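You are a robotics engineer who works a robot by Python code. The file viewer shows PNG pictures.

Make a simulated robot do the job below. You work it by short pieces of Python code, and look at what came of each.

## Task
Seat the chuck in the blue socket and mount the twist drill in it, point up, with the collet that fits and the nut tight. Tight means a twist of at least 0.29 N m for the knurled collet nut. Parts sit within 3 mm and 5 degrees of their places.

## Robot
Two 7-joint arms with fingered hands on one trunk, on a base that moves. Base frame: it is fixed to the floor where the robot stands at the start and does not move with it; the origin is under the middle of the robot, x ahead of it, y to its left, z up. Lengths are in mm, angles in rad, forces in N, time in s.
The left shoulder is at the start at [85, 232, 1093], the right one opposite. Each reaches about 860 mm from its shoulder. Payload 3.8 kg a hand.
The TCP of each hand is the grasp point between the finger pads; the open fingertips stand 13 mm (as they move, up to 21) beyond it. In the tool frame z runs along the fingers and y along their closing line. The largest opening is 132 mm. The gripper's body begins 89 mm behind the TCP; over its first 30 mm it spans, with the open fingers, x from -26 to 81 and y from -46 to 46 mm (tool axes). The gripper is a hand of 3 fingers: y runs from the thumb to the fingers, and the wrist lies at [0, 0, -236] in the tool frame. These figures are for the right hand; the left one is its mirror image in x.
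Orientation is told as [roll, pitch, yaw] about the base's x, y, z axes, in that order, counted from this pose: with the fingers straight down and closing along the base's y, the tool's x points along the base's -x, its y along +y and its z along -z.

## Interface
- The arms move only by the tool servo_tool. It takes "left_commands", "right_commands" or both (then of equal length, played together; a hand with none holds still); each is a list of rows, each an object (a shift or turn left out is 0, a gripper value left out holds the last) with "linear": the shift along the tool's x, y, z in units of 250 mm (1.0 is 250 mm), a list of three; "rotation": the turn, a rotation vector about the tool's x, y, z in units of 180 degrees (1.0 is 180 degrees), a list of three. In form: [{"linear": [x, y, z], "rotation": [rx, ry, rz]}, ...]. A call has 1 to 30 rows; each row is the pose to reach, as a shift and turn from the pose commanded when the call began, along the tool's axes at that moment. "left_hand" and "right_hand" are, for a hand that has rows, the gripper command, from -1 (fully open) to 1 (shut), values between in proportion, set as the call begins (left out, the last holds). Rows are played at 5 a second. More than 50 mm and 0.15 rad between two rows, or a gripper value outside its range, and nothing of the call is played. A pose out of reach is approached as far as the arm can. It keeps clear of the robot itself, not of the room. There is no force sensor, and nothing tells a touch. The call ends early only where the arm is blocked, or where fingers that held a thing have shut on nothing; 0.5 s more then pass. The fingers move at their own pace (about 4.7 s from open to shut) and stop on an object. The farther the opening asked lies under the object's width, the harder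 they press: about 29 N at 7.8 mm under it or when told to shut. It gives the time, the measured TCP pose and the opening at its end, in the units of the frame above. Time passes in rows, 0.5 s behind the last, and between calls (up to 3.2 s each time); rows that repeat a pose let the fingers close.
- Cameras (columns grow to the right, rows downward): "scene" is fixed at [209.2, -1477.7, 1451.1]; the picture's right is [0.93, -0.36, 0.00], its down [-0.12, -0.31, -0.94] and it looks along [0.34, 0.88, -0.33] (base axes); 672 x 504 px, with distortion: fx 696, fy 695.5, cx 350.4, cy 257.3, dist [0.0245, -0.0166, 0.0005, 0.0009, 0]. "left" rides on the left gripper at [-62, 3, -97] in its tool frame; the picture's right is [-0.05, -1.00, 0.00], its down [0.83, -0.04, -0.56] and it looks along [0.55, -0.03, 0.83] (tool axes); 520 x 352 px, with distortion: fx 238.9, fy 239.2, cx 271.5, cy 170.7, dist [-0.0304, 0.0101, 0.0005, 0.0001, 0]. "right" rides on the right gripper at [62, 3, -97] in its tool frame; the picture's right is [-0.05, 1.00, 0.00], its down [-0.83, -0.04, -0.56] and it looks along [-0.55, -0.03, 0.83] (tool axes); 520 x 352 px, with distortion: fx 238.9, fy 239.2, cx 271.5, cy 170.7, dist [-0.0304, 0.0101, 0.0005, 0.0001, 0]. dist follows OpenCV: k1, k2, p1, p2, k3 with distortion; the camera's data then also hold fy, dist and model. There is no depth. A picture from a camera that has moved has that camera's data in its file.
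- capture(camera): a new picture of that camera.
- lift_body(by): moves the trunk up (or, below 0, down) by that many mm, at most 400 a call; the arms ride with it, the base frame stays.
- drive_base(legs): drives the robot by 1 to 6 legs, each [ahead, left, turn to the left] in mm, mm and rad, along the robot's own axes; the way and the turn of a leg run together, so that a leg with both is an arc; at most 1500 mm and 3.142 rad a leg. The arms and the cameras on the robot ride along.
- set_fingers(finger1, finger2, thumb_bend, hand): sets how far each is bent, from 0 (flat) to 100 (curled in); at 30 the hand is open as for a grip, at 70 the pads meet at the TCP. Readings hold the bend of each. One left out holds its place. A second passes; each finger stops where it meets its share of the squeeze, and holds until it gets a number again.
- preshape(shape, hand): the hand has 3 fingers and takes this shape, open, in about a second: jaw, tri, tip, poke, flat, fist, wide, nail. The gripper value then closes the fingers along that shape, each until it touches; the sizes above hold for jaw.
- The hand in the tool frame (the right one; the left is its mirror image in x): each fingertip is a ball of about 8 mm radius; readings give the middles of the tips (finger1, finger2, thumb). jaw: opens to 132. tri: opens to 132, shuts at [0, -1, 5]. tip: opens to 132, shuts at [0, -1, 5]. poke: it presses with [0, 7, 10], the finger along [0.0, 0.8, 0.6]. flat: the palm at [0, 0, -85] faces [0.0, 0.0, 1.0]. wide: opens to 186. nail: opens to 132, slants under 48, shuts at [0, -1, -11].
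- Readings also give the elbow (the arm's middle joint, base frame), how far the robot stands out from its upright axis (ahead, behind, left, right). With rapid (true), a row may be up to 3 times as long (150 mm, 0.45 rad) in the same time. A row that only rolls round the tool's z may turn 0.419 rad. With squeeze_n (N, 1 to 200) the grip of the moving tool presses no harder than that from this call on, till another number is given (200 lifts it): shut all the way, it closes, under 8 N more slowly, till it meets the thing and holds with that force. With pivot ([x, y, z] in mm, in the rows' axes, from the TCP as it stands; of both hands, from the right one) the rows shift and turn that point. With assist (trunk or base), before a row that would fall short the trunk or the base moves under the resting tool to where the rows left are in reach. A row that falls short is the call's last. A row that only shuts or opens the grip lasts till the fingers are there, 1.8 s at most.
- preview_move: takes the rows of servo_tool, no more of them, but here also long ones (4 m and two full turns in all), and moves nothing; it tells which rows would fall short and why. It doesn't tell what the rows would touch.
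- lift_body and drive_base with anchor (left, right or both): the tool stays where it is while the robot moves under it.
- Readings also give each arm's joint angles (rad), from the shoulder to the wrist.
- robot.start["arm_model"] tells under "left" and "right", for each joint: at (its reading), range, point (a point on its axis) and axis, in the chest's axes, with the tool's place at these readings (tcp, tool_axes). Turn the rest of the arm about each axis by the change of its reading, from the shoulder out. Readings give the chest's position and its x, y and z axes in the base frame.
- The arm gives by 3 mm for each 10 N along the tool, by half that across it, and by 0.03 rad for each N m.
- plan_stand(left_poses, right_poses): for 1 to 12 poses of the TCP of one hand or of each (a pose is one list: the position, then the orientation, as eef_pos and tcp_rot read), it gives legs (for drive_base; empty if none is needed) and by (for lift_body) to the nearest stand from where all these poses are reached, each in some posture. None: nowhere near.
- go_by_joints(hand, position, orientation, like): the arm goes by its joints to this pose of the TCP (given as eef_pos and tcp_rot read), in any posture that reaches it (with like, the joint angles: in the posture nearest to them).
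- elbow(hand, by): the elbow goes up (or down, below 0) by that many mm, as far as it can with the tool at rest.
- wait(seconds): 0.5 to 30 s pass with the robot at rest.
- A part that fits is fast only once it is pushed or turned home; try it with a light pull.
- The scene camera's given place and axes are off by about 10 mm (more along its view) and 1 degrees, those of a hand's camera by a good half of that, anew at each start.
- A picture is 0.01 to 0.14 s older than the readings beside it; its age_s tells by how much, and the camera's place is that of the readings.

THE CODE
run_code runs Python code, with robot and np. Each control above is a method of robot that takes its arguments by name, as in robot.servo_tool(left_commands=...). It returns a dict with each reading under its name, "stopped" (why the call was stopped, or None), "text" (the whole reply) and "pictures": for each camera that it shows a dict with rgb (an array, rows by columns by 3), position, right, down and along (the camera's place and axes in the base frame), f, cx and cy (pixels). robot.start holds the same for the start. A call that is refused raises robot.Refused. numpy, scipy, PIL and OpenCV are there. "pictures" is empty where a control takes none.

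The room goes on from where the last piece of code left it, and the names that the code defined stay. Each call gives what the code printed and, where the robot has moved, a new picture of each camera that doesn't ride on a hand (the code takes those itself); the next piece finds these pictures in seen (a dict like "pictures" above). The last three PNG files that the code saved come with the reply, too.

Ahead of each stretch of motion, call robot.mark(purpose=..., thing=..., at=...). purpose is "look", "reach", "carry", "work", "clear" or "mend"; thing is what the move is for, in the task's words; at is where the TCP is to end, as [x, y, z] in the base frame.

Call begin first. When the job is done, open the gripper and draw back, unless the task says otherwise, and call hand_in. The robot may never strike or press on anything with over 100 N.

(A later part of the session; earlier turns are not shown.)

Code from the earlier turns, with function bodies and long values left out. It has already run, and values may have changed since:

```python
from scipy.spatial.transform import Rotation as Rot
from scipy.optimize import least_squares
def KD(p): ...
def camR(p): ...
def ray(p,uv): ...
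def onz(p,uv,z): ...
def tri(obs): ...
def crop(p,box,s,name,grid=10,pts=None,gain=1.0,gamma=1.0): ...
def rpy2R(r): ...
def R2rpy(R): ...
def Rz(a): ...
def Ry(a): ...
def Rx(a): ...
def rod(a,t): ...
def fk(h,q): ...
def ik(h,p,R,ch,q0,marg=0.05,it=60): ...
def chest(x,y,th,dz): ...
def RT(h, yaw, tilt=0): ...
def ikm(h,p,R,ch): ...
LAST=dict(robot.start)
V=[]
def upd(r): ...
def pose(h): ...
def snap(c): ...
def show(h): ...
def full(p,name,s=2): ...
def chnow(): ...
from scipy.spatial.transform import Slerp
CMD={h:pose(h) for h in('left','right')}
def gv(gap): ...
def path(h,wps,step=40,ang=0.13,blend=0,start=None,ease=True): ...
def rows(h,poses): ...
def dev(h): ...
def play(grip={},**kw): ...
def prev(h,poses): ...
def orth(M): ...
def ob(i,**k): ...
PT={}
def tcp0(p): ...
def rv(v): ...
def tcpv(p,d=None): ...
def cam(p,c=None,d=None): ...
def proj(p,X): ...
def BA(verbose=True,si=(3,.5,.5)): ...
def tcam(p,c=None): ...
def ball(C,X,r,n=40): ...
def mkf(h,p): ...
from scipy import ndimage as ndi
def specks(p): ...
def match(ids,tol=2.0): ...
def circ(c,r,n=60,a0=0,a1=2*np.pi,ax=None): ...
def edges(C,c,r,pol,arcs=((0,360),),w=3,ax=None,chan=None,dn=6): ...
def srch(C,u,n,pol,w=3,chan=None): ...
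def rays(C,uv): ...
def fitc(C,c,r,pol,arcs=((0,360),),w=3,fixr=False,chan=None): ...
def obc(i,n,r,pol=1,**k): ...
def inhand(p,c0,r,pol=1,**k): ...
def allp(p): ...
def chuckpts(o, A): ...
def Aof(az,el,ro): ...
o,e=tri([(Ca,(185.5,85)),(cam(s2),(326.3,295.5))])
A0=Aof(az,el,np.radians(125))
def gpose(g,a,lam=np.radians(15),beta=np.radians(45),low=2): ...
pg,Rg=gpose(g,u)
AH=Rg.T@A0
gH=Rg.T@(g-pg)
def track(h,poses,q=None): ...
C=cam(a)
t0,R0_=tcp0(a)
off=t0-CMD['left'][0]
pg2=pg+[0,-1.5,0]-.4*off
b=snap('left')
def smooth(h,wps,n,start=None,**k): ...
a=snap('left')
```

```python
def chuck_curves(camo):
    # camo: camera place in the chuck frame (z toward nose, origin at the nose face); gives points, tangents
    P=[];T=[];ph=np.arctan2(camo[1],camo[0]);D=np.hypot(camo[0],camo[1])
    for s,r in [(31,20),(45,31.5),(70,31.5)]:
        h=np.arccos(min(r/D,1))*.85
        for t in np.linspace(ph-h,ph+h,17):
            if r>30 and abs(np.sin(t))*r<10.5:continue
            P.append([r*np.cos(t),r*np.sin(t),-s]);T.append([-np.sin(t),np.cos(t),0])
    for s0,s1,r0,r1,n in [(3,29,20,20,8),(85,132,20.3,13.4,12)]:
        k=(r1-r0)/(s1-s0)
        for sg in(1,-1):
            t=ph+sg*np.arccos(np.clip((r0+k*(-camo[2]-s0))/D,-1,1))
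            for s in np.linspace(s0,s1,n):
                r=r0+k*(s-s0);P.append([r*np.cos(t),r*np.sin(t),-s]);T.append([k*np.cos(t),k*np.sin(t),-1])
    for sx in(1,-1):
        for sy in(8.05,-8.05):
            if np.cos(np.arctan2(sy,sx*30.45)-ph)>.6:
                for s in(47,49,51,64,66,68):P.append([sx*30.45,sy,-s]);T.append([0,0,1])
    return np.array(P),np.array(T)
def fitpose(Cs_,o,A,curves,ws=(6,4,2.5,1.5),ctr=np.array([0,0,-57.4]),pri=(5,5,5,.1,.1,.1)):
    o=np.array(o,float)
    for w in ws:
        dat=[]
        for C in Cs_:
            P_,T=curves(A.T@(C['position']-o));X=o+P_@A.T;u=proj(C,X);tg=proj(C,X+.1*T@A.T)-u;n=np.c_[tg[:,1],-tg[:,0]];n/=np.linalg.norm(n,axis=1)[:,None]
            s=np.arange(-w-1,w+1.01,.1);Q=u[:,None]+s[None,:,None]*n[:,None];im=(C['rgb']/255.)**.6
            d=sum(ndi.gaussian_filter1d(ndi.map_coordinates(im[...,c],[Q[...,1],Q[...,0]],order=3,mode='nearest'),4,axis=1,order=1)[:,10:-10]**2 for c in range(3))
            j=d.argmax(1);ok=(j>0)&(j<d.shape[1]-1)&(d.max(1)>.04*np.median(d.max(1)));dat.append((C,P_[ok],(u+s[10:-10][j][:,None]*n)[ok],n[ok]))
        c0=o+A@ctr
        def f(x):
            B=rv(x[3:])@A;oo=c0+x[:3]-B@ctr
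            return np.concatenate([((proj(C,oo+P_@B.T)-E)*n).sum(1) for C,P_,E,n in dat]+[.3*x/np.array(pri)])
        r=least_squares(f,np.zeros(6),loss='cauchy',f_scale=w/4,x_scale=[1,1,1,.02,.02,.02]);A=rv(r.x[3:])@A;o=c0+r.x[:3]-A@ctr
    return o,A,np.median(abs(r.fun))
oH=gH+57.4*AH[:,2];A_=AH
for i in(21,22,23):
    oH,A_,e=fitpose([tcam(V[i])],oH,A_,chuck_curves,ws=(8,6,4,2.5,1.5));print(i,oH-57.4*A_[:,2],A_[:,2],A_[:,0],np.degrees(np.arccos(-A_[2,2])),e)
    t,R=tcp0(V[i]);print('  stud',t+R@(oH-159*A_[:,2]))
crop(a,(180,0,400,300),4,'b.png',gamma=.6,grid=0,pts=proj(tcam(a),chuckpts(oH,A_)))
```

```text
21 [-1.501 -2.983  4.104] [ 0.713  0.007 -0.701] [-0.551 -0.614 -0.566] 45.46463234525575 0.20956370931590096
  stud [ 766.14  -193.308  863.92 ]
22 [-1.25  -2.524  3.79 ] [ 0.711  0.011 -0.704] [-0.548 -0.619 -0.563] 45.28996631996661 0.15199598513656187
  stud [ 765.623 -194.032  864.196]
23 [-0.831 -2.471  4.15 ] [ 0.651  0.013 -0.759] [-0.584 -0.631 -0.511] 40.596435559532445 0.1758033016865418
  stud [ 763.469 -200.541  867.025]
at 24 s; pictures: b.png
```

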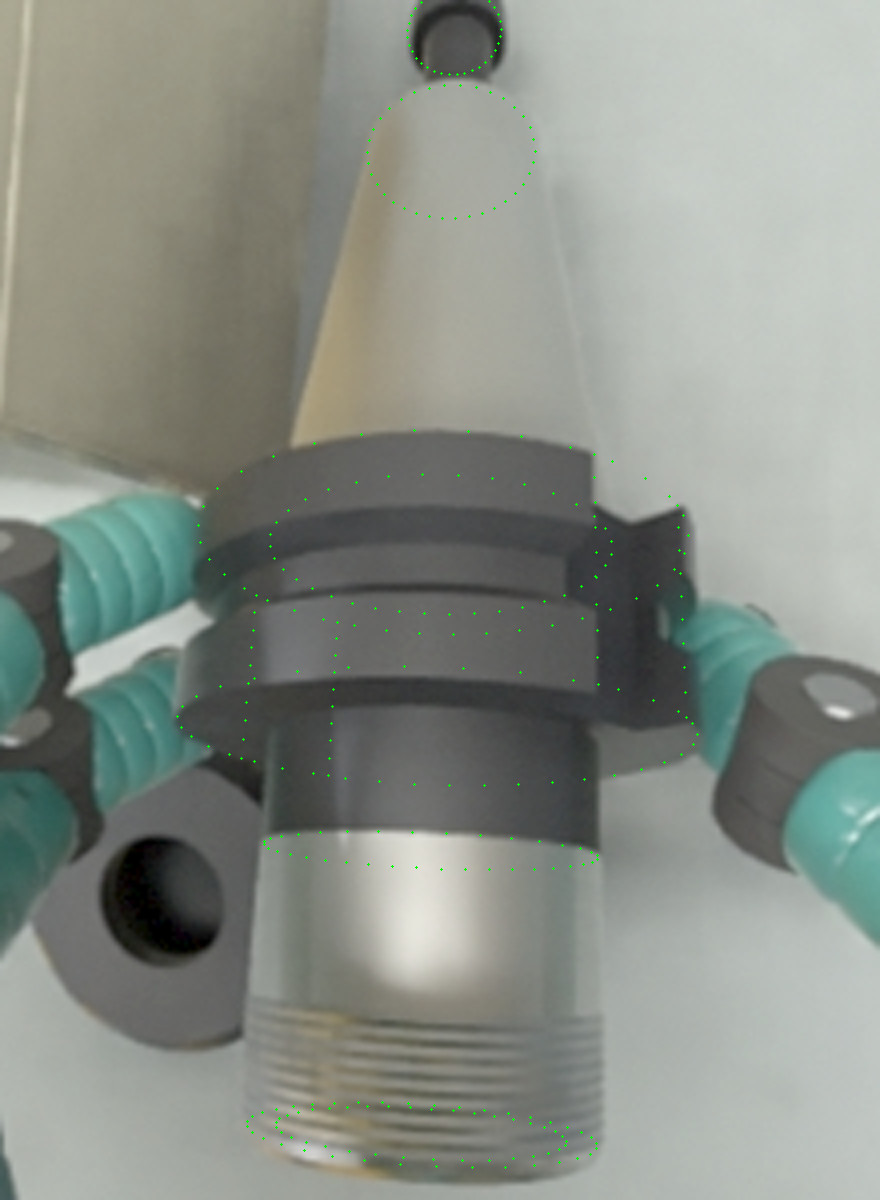

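```python
import inspect
def chuck_curves(camo):
    P=[];T=[];ph=np.arctan2(camo[1],camo[0]);D=np.hypot(camo[0],camo[1])
    for s,r in [(32,20),(46.5,31.5),(71,31.5)]:
        h=np.arccos(min(r/D,1))*.85
        for t in np.linspace(ph-h,ph+h,17):
            if r>30 and abs(np.sin(t))*r<10.5:continue
            P.append([r*np.cos(t),r*np.sin(t),-s]);T.append([-np.sin(t),np.cos(t),0])
    for s0,s1,r0,r1,n in [(3,29,20,20,8),(85,132,20.45,13.6,12)]:
        k=(r1-r0)/(s1-s0)
        for sg in(1,-1):
            t=ph+sg*np.arccos(np.clip((r0+k*(-camo[2]-s0))/D,-1,1))
            for s in np.linspace(s0,s1,n):
                r=r0+k*(s-s0);P.append([r*np.cos(t),r*np.sin(t),-s]);T.append([k*np.cos(t),k*np.sin(t),-1])
    for sx in(1,-1):
        for sy in(8.05,-8.05):
            if np.cos(np.arctan2(sy,sx*30.45)-ph)>.6:
                for s in(48,50,52,65,67,69):P.append([sx*30.45,sy,-s]);T.append([0,0,1])
    return np.array(P),np.array(T)
def chuckpts(o,A):
    P=[circ(o-s*A[:,2],r,n=36,ax=A) for s,r in [(0,16.25),(0,19.5),(32,20),(46.5,31.5),(71,31.5),(137,12.7),(161,7.5)]]
    for sx in(1,-1):
        for sy in(8,-8):P.append(np.array([o+A@[sx*30.5,sy,-s] for s in np.linspace(46.5,71,10)]))
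    return np.vstack(P)
oH,A_,e=fitpose([tcam(V[23])],oH+A_[:,2],A_,chuck_curves,ws=(2.5,2,1.5,1.5));print(oH-58.5*A_[:,2],A_[:,2],A_[:,0],np.degrees(np.arccos(-A_[2,2])),e)
crop(a,(180,0,400,300),4,'b.png',gamma=.6,grid=0,pts=proj(tcam(a),chuckpts(oH,A_)))
p0,R0_=CMD['left'];sH=oH-160*A_[:,2];sW=p0+R0_@sH;aW=R0_@A_[:,2];el0=np.arcsin(aW[2]);hx=np.cross(aW,[0,0,1]);hx/=np.linalg.norm(hx);print(sW,np.degrees(el0))
def prof(n,ramp=4):
    w=np.minimum(np.minimum(np.arange(1,n+1),np.arange(n,0,-1)),ramp).astype(float);return np.cumsum(w)/w.sum()
ps=[]
for f in prof(20):
    de=f*(np.radians(72)-el0);R=Rz(f*np.radians(62))@rod(hx,de)@R0_;ps.append((sW+[0,0,7.5*(np.cos(el0+de)-np.cos(el0))+1.5*f]-R@sH,R))
for p,R in ps[3::4]:print([(p+R@T).round() for T in([0,0,4],[-12,34,5],[-12,44,-16],[-12,50,-47],[0,-40,4],[-62,3,-97])])
track('left',ps[3::4]);prev('left',ps)
```

```text
[-0.812 -2.361  4.104] [ 0.645  0.015 -0.764] [-0.585 -0.634 -0.506] 40.2034808953384 0.18702201976738256
[ 762.634 -202.225  867.503] 19.70518999604392
[array([ 673., -216.,  914.]), array([ 682., -183.,  926.]), array([ 674., -179.,  947.]), array([ 663., -181.,  977.]), array([ 676., -255.,  905.]), array([ 695., -240., 1029.])]
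[array([ 690., -233.,  932.]), array([ 693., -198.,  940.]), array([ 688., -194.,  963.]), array([ 684., -196.,  994.]), array([ 701., -271.,  924.]), array([ 739., -240., 1040.])]
[array([ 713., -240.,  947.]), array([ 707., -205.,  951.]), array([ 705., -199.,  973.]), array([ 707., -198., 1005.]), array([ 731., -275.,  940.]), array([ 779., -221., 1043.])]
[array([ 735., -237.,  957.]), array([ 721., -203.,  957.]), array([ 720., -194.,  979.]), array([ 725., -187., 1009.]), array([ 761., -267.,  952.]), array([ 805., -186., 1038.])]
[array([ 746., -229.,  961.]), array([ 727., -199.,  959.]), array([ 726., -187.,  979.]), array([ 732., -176., 1008.]), array([ 777., -255.,  958.]), array([ 812., -159., 1031.])]
[ 672. -217.  918.] [ 1.86  0.88 -1.71  2.19 -1.88  1.51  0.32] 0.0 [ 620.   -3. 1249.]
[ 690. -234.  936.] [ 1.89  0.86 -1.65  1.91 -1.53  1.48  0.22] 0.0 [ 621.  -12. 1258.]
[ 713. -241.  950.] [ 1.87  0.87 -1.61  1.64 -1.27  1.48  0.15] 0.0 [ 621.   -7. 1253.]
[ 736. -236.  961.] [ 1.81  0.91 -1.57  1.45 -1.07  1.47  0.11] 0.0 [ 617.   12. 1239.]
[ 748. -228.  965.] [ 1.75  0.97 -1.54  1.38 -0.96  1.43  0.11] 0.0 [ 611.   33. 1230.]
every row is in reach
left fingertips at the last pose, as now bent (base frame): [[728.0, -198.0, 959.0], [715.0, -217.0, 968.0], [776.0, -254.0, 957.0]]
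at 24 s; pictures: scene, b.png
```

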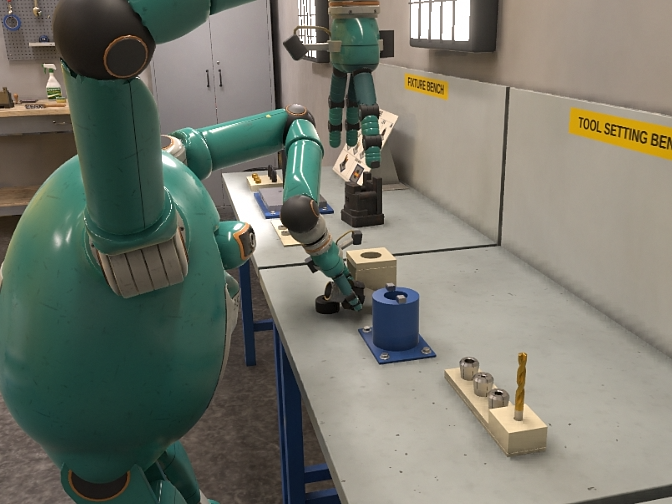

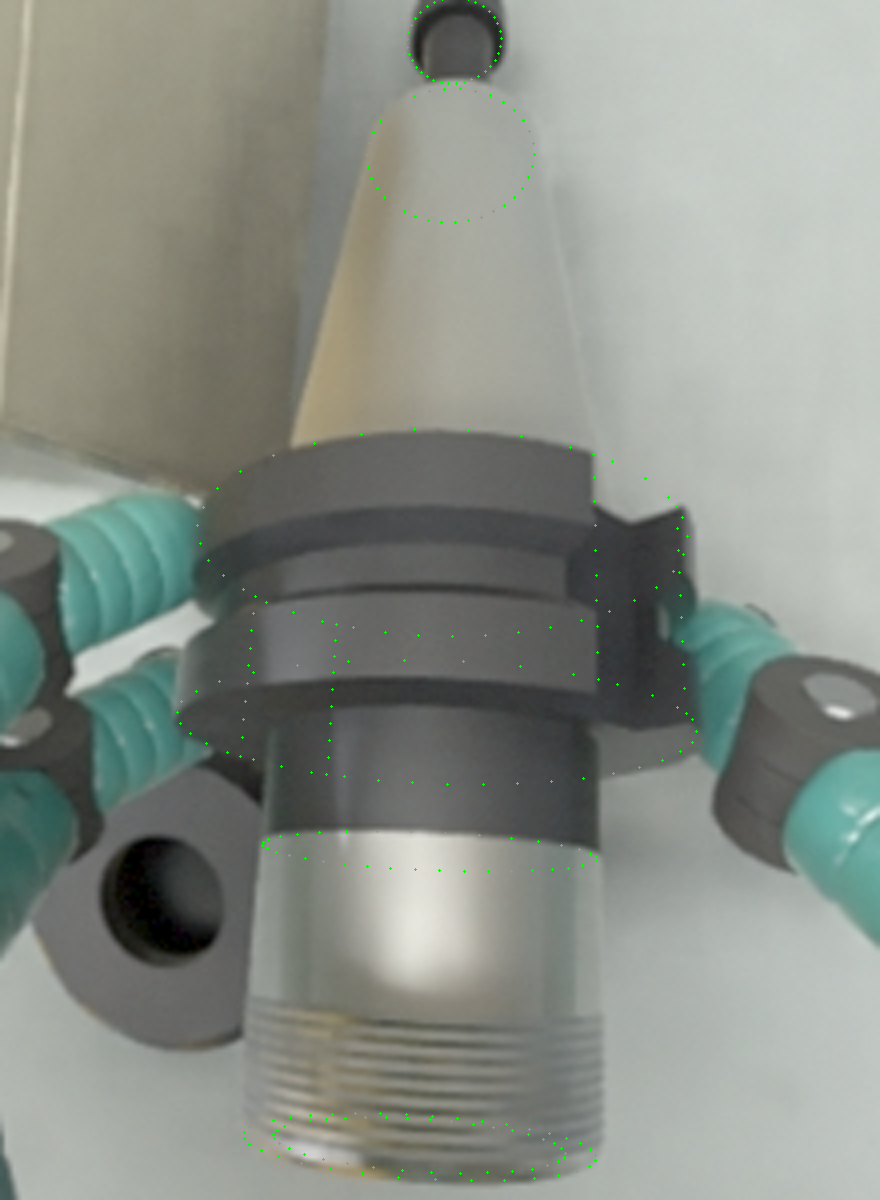

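```python
def chk(name='a.png',ws=(6,4,2.5,1.5,1.5)):
    global oH,A_,a
    a=snap('left');oH,A_,e=fitpose([tcam(a)],oH,A_,chuck_curves,ws=ws);print(a['id'],oH-58.5*A_[:,2],A_[:,2],A_[:,0],np.degrees(np.arccos(-A_[2,2])),e)
    t,R=tcp0(a);print('  stud',t+R@(oH-160*A_[:,2]),'groove',t+R@(oH-58.5*A_[:,2]),'axis',R@A_[:,2],'slot',R@A_[:,0])
    crop(a,(80,0,480,320),3,name,gamma=.6,grid=0,pts=np.vstack([proj(tcam(a),chuckpts(oH,A_))]))
play(left=ps);chk()
```

```text
t 28.6 stop None left [748.7, -227.6, 963.8] [0.101, 0.392, 0.895] gap 54.6 [[-11.3, 34.4, 5.3], [12.4, 32.4, 4.9], [0.1, -39.5, 3.7]] q [1.644, 0.96, -1.356, 1.379, -1.073, 1.517, 0.157]
   cmd [ 747.629 -228.342  965.096] dev [ 1.071  0.742 -1.296] [ 0.002 -0.003 -0.003]
24 [-1.392 -2.8    4.558] [ 0.662  0.012 -0.75 ] [-0.586 -0.615 -0.527] 41.452643629546685 0.19739252940970853
  stud [ 764.883 -199.163  863.926] groove [ 749.305 -229.084  959.657] axis [-0.153 -0.295  0.943] slot [0.969 0.144 0.203]
at 29 s; pictures: scene, a.png
```

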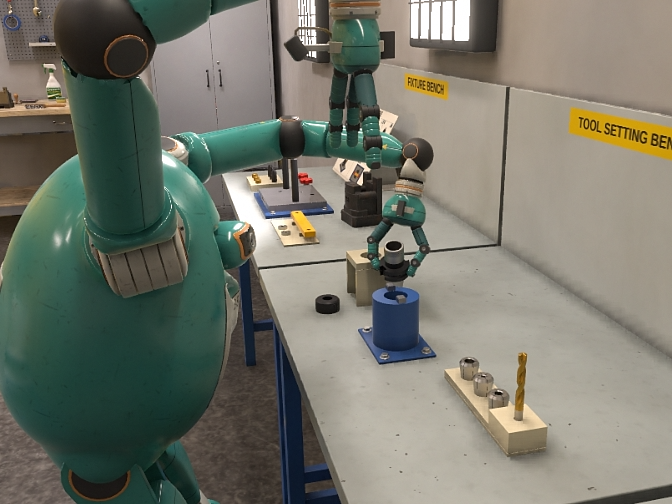

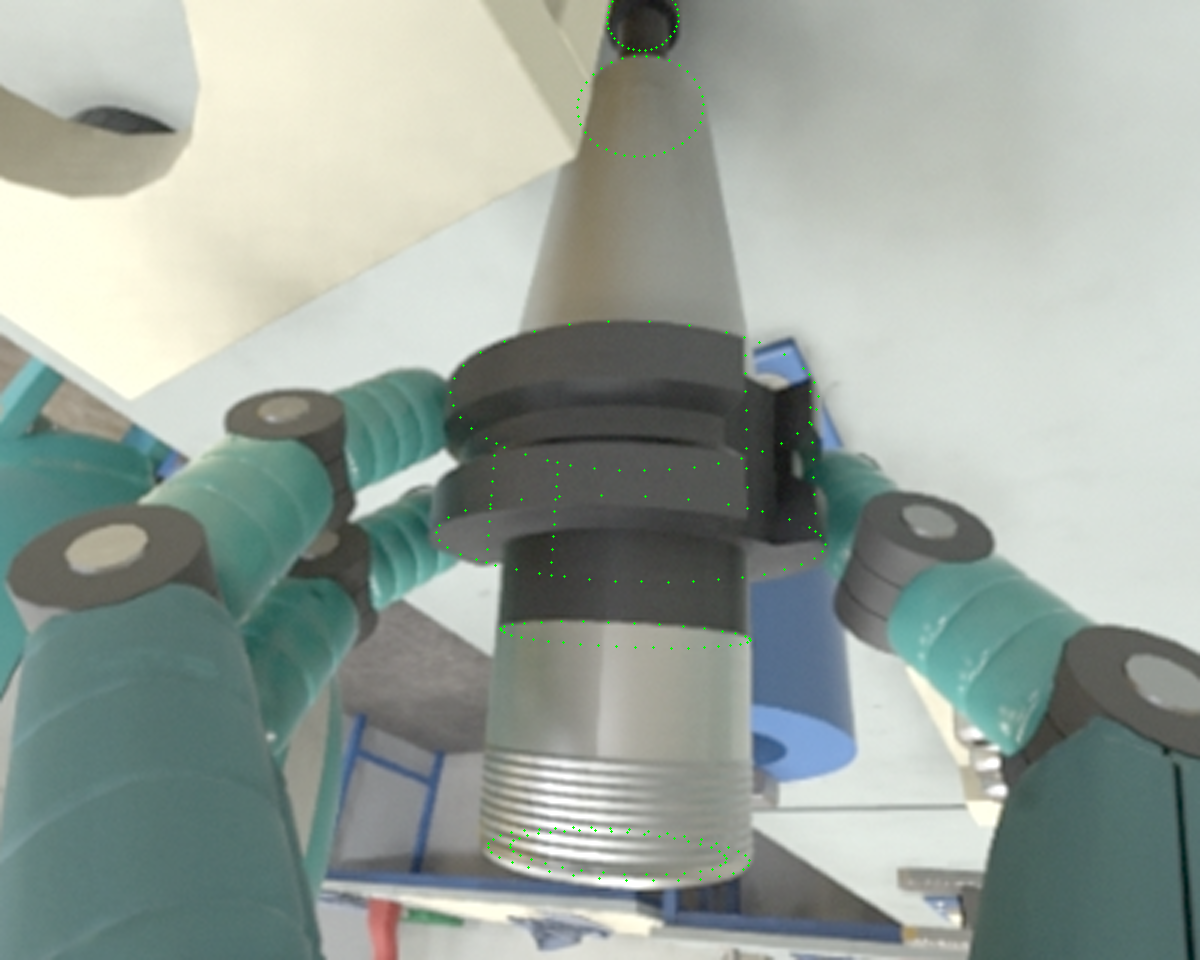

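```python
def hp(gw,yaw):
    R=Rz(yaw)@A_.T;return np.array(gw,float)-R@(oH-58.5*A_[:,2]),R
play(left=smooth('left',[hp([741,-244,988],0.50)],10,ramp=3));chk()
```

```text
t 30.9 stop None left [741.3, -239.1, 991.8] [0.018, 0.721, 1.178] gap 54.6 [[-11.3, 34.4, 5.3], [12.4, 32.4, 4.9], [0.1, -39.5, 3.7]] q [1.478, 1.14, -1.215, 1.518, -0.85, 1.269, 0.286]
   cmd [ 739.26  -241.098  992.37 ] dev [ 2.04   1.998 -0.57 ] [0.003 0.001 0.003]
25 [-1.695 -2.473  4.472] [ 0.68   0.015 -0.733] [-0.568 -0.621 -0.54 ] 42.83347061395966 0.11689446372837206
  stud [ 743.244 -239.589  886.784] groove [ 742.074 -242.006  988.249] axis [-0.012 -0.024  1.   ] slot [0.88  0.475 0.021]
at 31 s; pictures: scene, a.png
```

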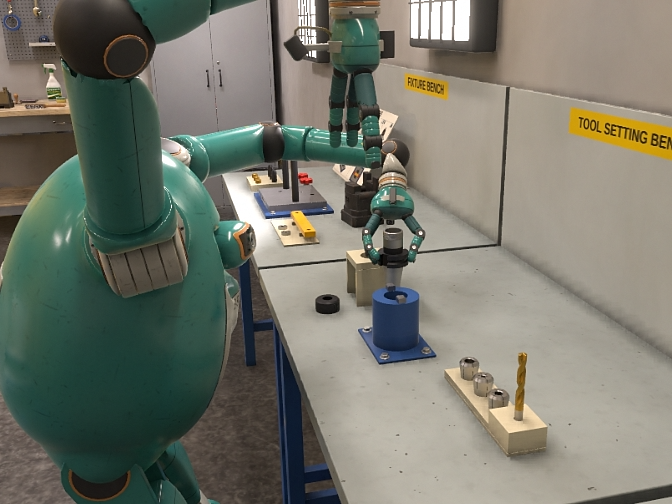

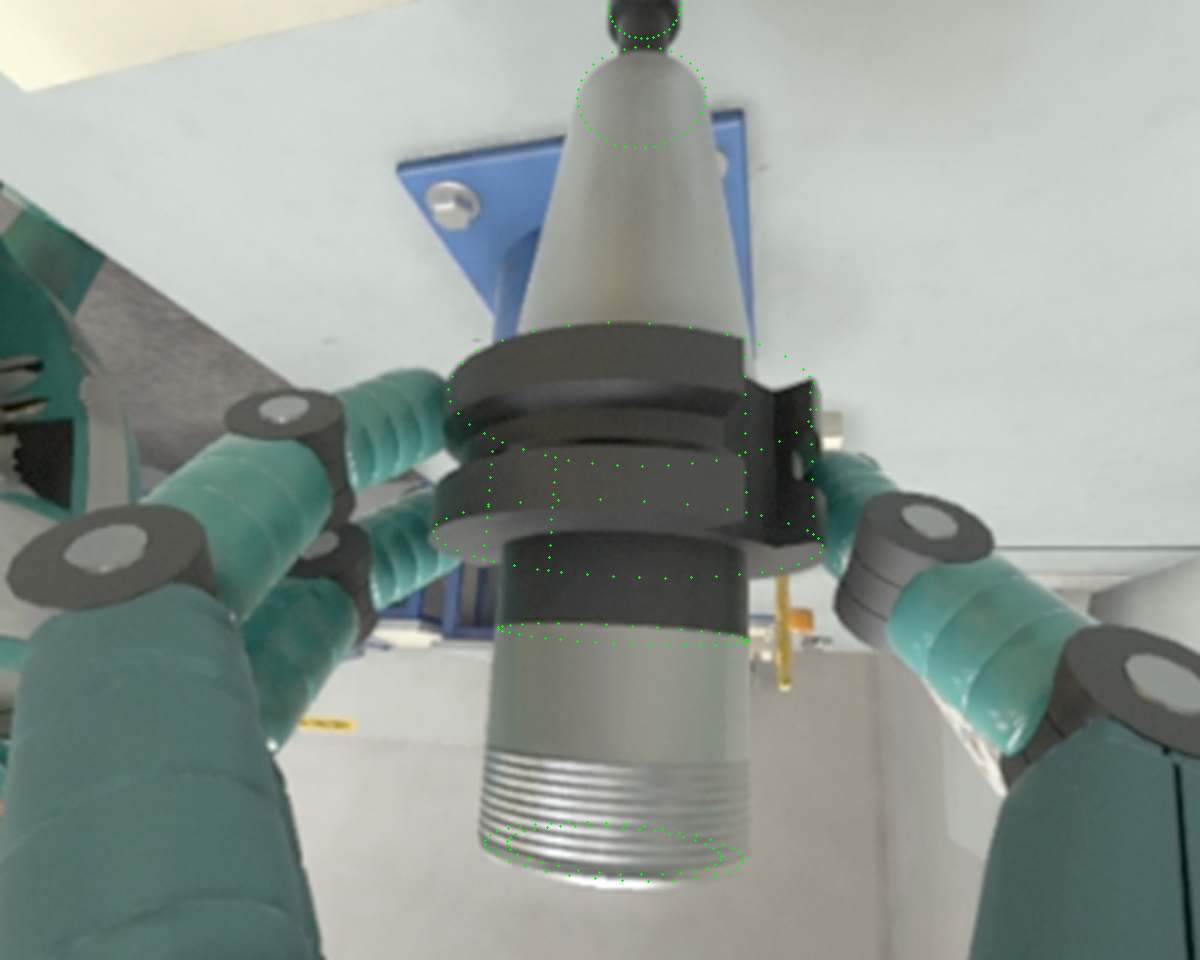

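```python
gH=oH-58.5*A_[:,2];A_=rv(np.array([0,.014,0]))@A_;oH=gH+58.5*A_[:,2];print(np.degrees(np.arccos(-A_[2,2])))
SK=PT['sock'][:2].copy();YK=-0.108+np.pi/2
CMD['left']=(CMD['left'][0]+[.9,1.1,-.4],CMD['left'][1])
ps=smooth('left',[hp([722,-285,1086],1.0),hp([*SK,1086],YK),hp([*SK,1003],YK)],30,ramp=3,blend=16,ang=.01)
t=prev('left',ps)
if t.startswith('every'):
    play(left=ps);chk()
    s=snap('scene');crop(s,(340,200,450,340),8,'b.png',gamma=.7)
    crop(a,(180,20,400,200),6,'c.png',gamma=.6,pts=np.vstack([allp(a),proj(cam(a),circ(PT['sock'],22.3)),proj(cam(a),circ(PT['sock'],43))]))
```

```text
42.03154064210519
every row is in reach
left fingertips at the last pose, as now bent (base frame): [[658.0, -379.0, 996.0], [669.0, -393.0, 1012.0], [724.0, -347.0, 1004.0]]
t 37.4 stop None left [690.0, -364.9, 1007.7] [0.016, 0.73, 2.144] gap 54.7 [[-11.3, 34.4, 5.3], [12.4, 32.4, 4.9], [0.1, -39.5, 3.7]] q [1.817, 1.086, -1.536, 2.231, -2.049, 0.761, 2.499]
   cmd [ 690.187 -364.892 1007.495] dev [-0.187 -0.008  0.205] [ 0.005 -0.001  0.001]
26 [-1.771 -2.787  4.371] [ 0.684  0.01  -0.729] [-0.568 -0.62  -0.542] 43.169411118017514 0.13111286383926063
  stud [ 692.113 -363.21   901.74 ] groove [ 693.523 -364.971 1003.215] axis [ 0.014 -0.017  1.   ] slot [0.107 0.994 0.016]
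at 37 s; pictures: scene, a.png, b.png, c.png
```

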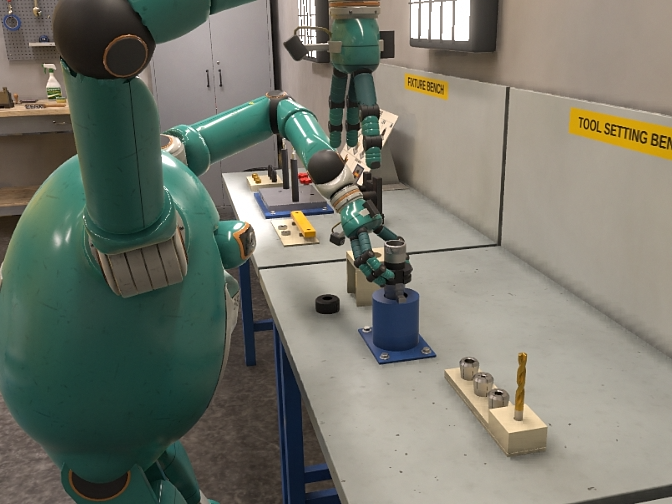

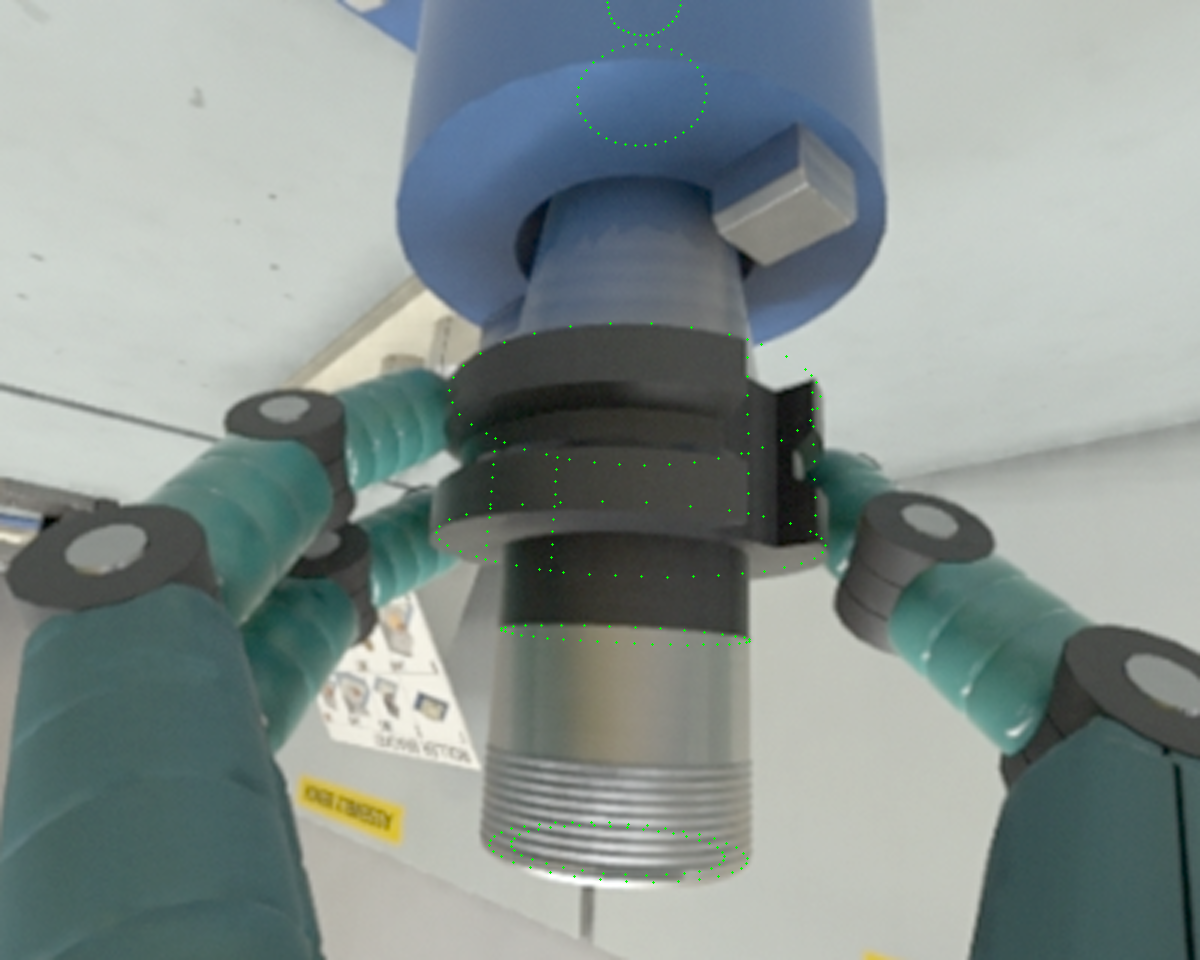

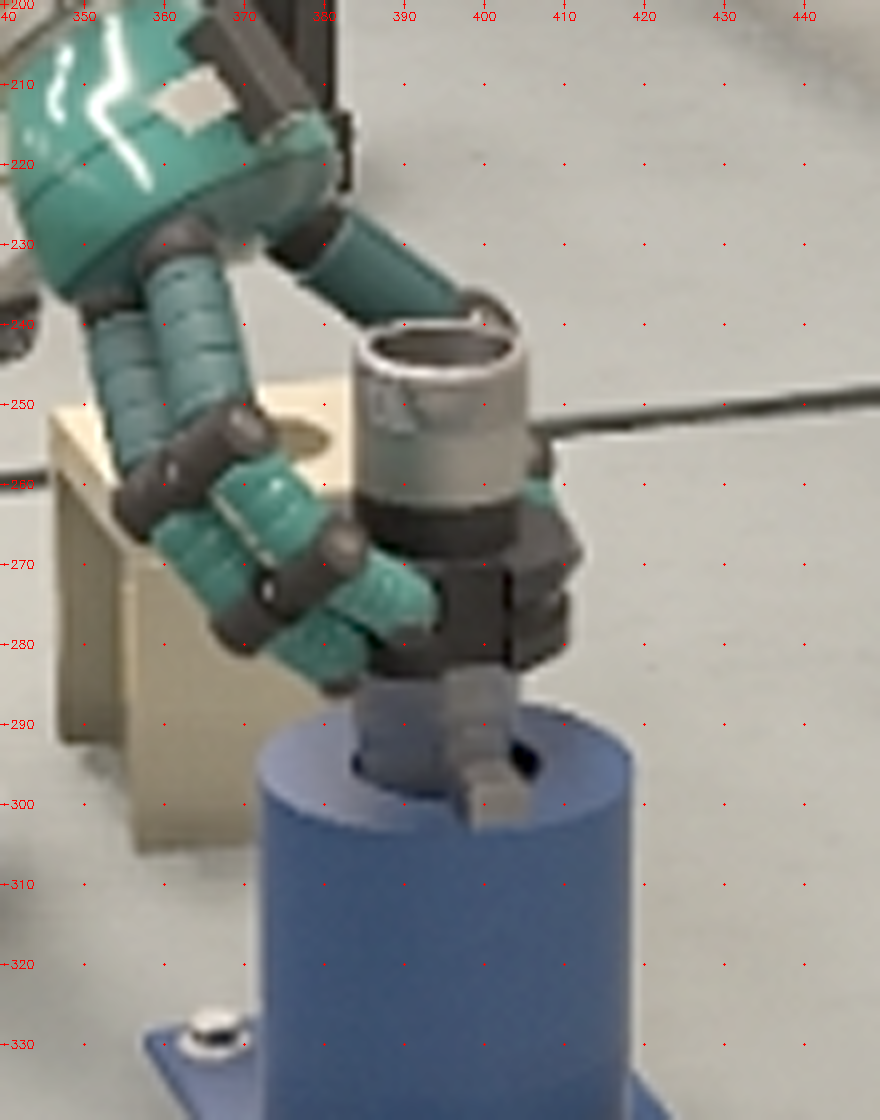

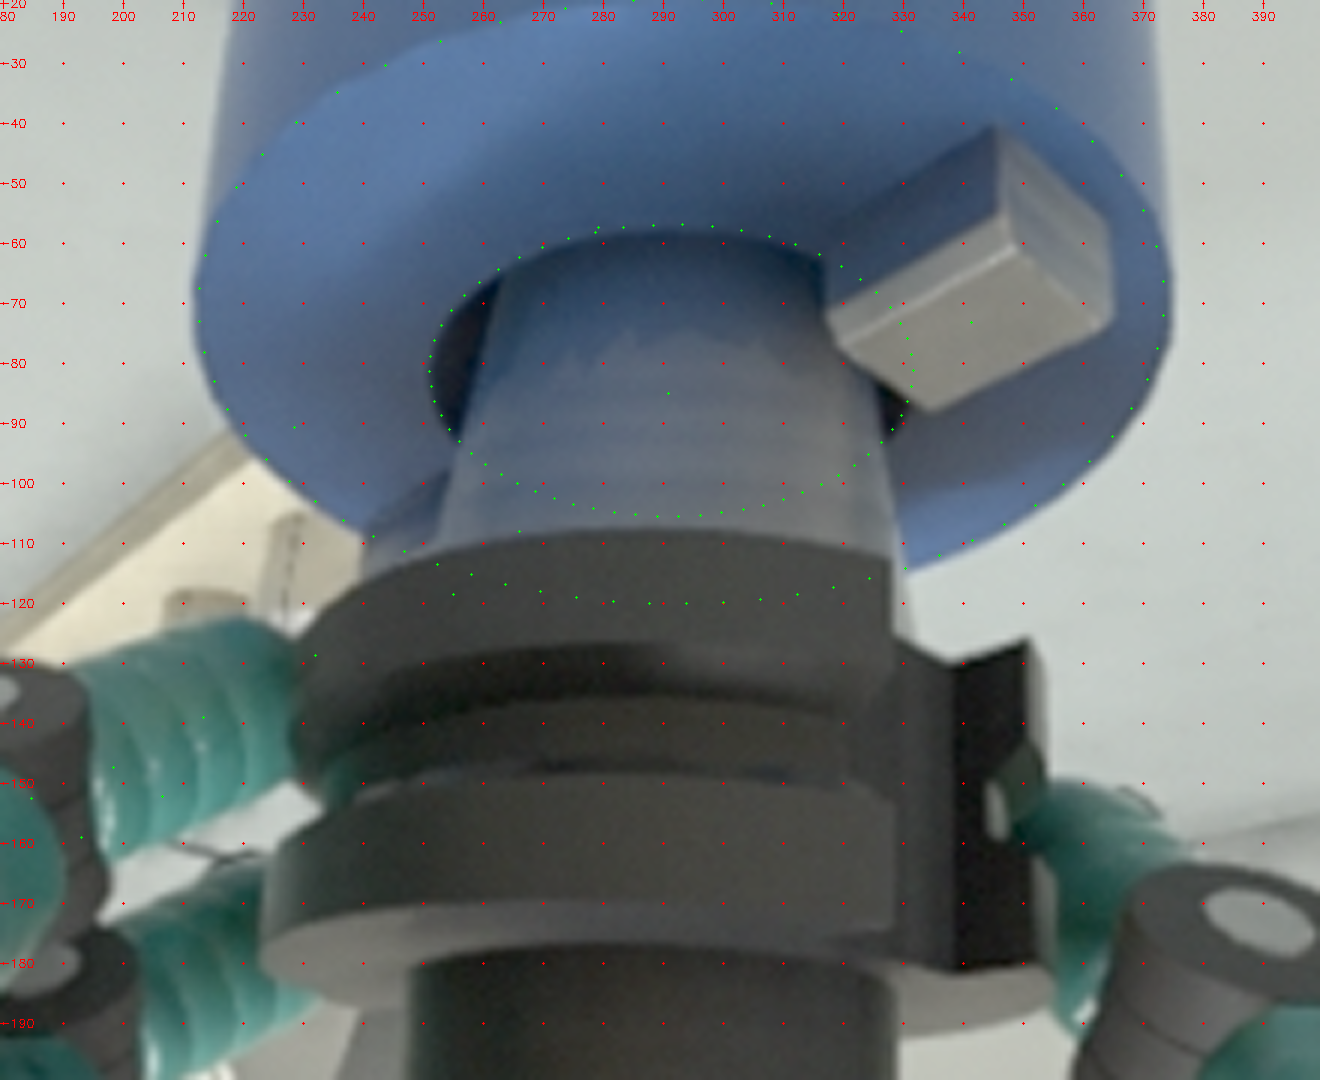

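```python
p,R=CMD['left']
play(left=smooth('left',[(p+[0,0,-28],R)],7,ramp=3));chk()
s=snap('scene');crop(s,(340,220,450,340),8,'b.png',gamma=.6)
crop(a,(180,50,400,230),6,'c.png',gamma=.6,pts=np.vstack([allp(a),proj(cam(a),circ(PT['sock'],43))]))
```

```text
t 39.1 stop None left [690.2, -367.3, 983.9] [0.008, 0.737, 2.138] gap 54.7 [[-11.3, 34.4, 5.3], [12.4, 32.4, 4.9], [0.1, -39.5, 3.7]] q [1.763, 1.063, -1.552, 2.229, -2.154, 0.754, 2.541]
   cmd [ 690.187 -364.892  979.495] dev [ 0.013 -2.408  4.405] [ 0.002 -0.01   0.   ]
28 [-0.855 -2.8    3.141] [ 0.648  0.028 -0.761] [-0.587 -0.618 -0.523] 40.42102339562948 0.1202901249709003
  stud [ 696.565 -367.564  880.034] groove [ 692.987 -365.948  981.459] axis [-0.035  0.016  0.999] slot [ 0.105  0.994 -0.012]
at 39 s; pictures: scene, a.png, b.png, c.png
```

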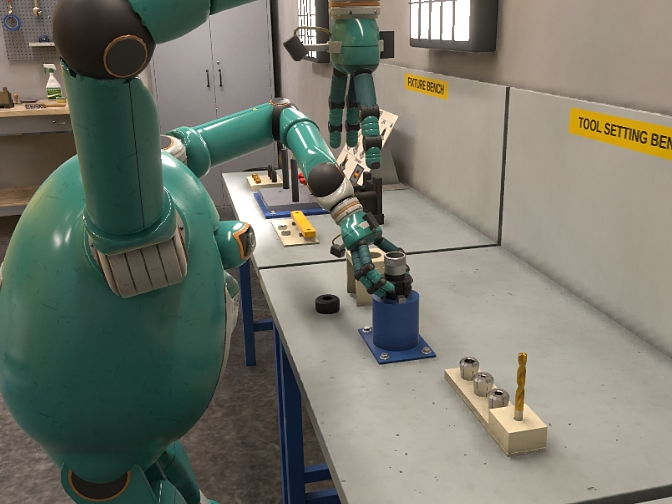

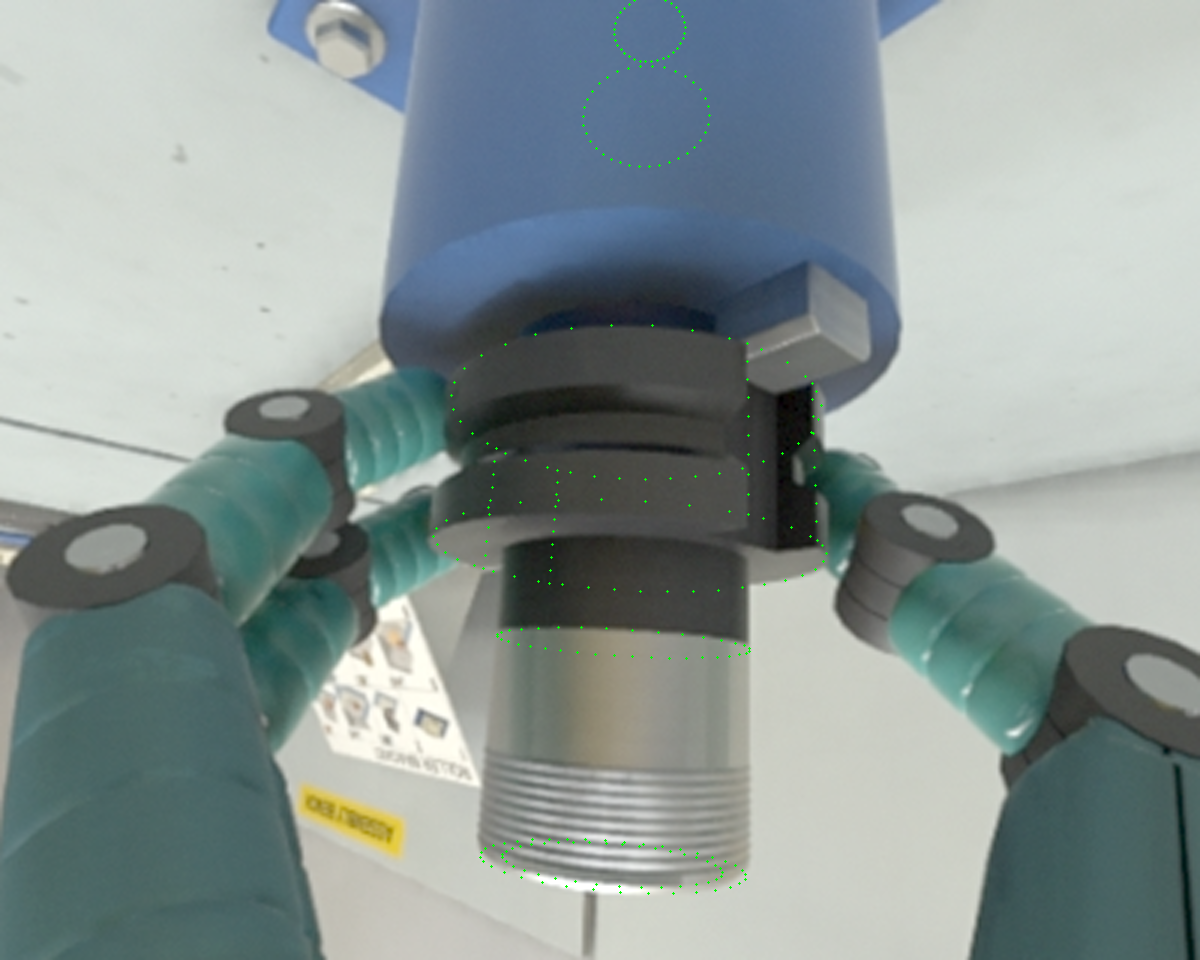

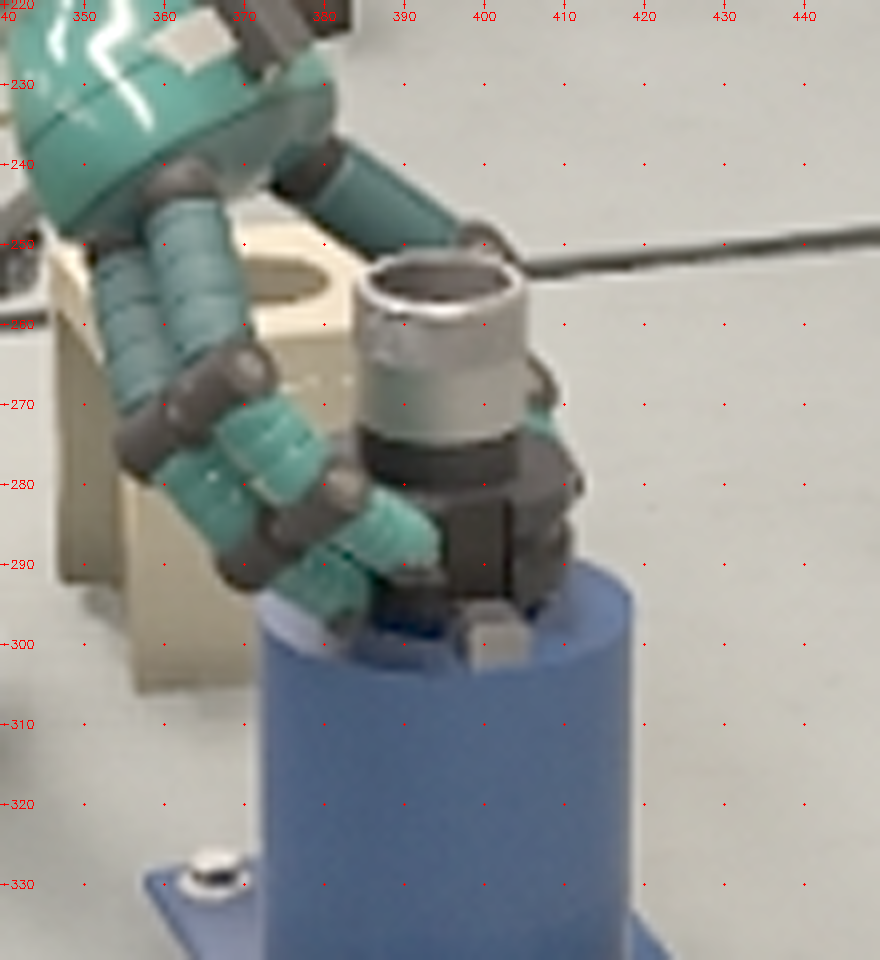

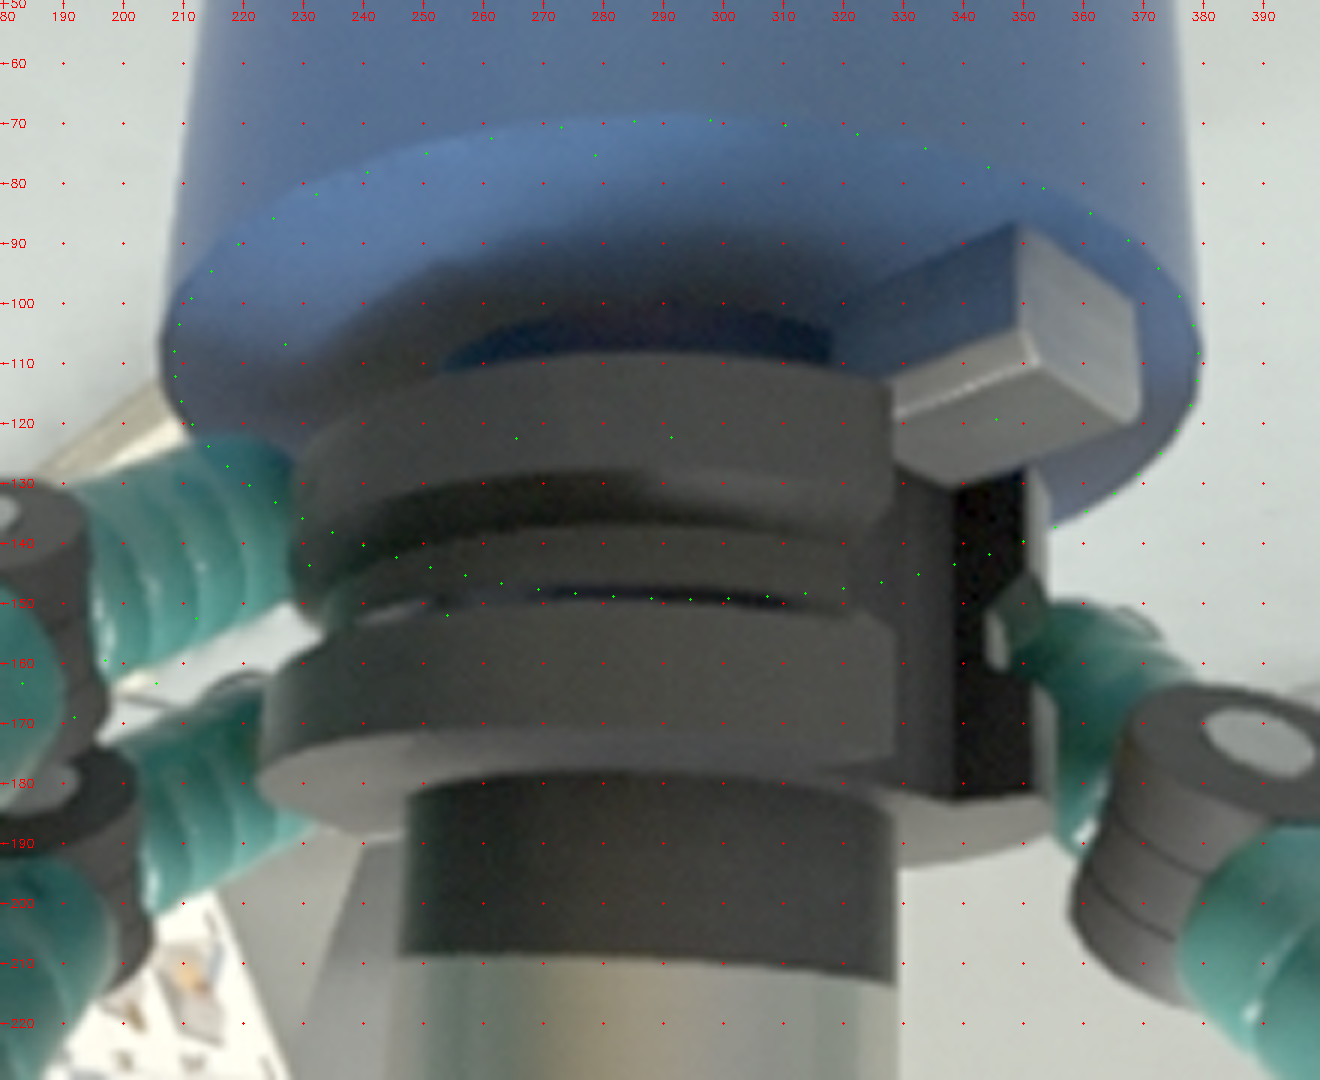

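```python
Bk=Rz(-0.108)
def keypts():
    P=[]
    for sy in(1,-1):
        for x in(-7,7):
            for y in np.linspace(24,40.3,8):P.append([x,sy*y,9.6])
        for x in(-8.05,8.05):
            for z in np.linspace(10,34,8):P.append([x,sy*30.45,z])
    return PT['sock']+np.array(P)@Bk.T
Cs=cam(s);print(PT['sock'],PT['key1'],PT['key2'])
avg=dict(s);avg['rgb']=np.mean([robot.capture(camera='scene')['pictures']['scene']['rgb'] for _ in range(4)],0)
crop(avg,(378,248,418,308),18,'b.png',gamma=.5,pts=proj(Cs,np.vstack([keypts(),circ([*SK,1040],20),circ([*SK,1040],16.25)])))
C=cam(a);c,r,e,E=fitc(C,PT['sock'],43,0,arcs=((170,245),(0,45)),w=3,fixr=True);print(c,e)
crop(a,(300,80,390,200),9,'c.png',gamma=.6,pts=proj(C,keypts()))
```

```text
[ 693.145 -365.079  959.615] [ 689.599 -397.198  968.958] [ 696.839 -332.965  968.958]
[ 691.364 -363.622  960.622] 0.056206742947004784
at 39 s; pictures: b.png, c.png
```

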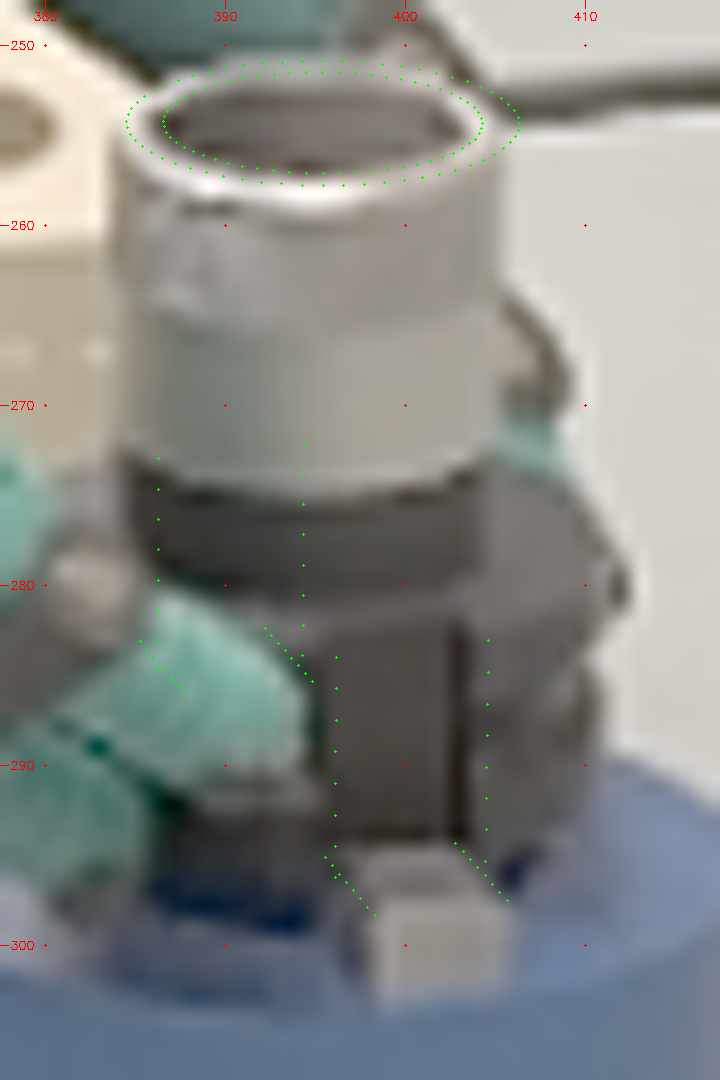

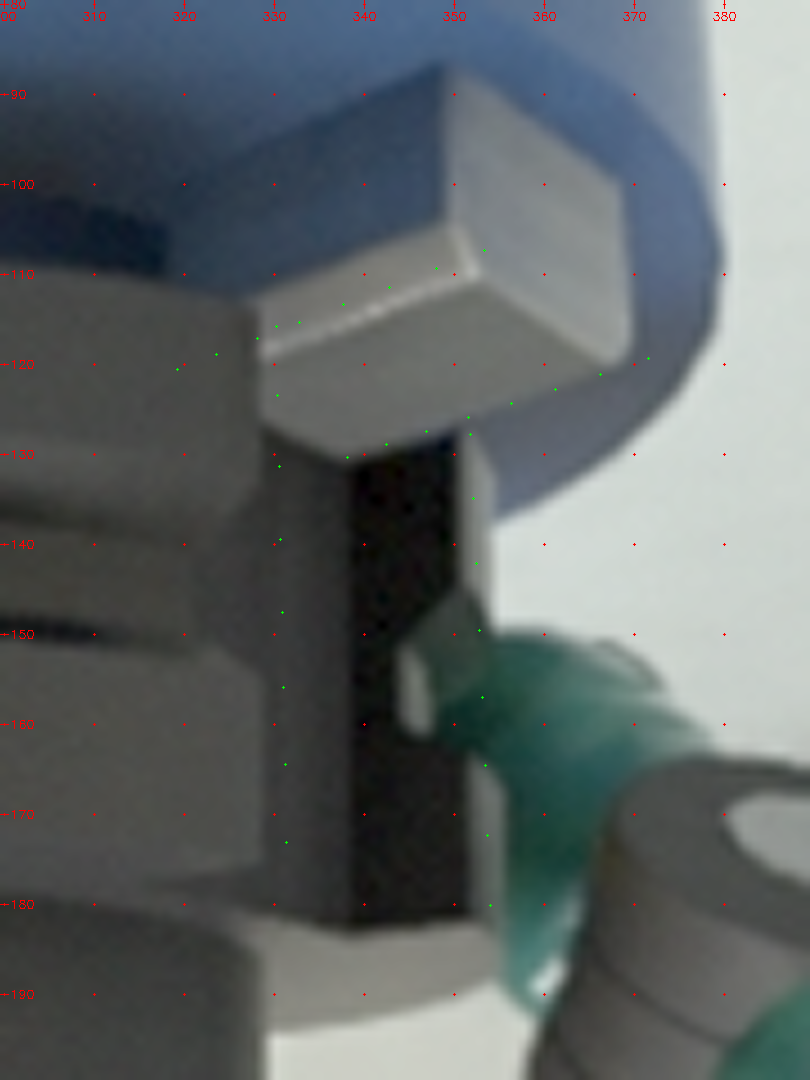

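```python
p,R=CMD['left'];R2=Rz(.012)@R
play(left=[(p+[.5,0,3.5],R),(p+[1.5,0,5.5],R2),(p+[1.6,0,4],R2),(p+[1.6,0,1],R2),(p+[1.6,0,-1],R2)]);chk()
s=snap('scene');crop(s,(340,220,450,340),8,'b.png',gamma=.6)
```

```text
t 40.2 stop None left [691.1, -365.2, 984.2] [0.015, 0.735, 2.152] gap 54.7 [[-11.3, 34.4, 5.3], [12.4, 32.4, 4.9], [0.1, -39.5, 3.7]] q [1.759, 1.061, -1.545, 2.227, -2.147, 0.761, 2.545]
   cmd [ 691.787 -364.892  978.495] dev [-0.687 -0.308  5.705] [ 0.001 -0.005 -0.003]
30 [-1.087 -2.593  3.35 ] [ 0.656  0.019 -0.754] [-0.582 -0.623 -0.522] 41.03913019391588 0.19313796157124813
  stud [ 695.286 -366.096  880.225] groove [ 693.647 -364.85   981.704] axis [-0.016  0.012  1.   ] slot [ 0.102  0.995 -0.011]
at 40 s; pictures: scene, a.png, b.png
```

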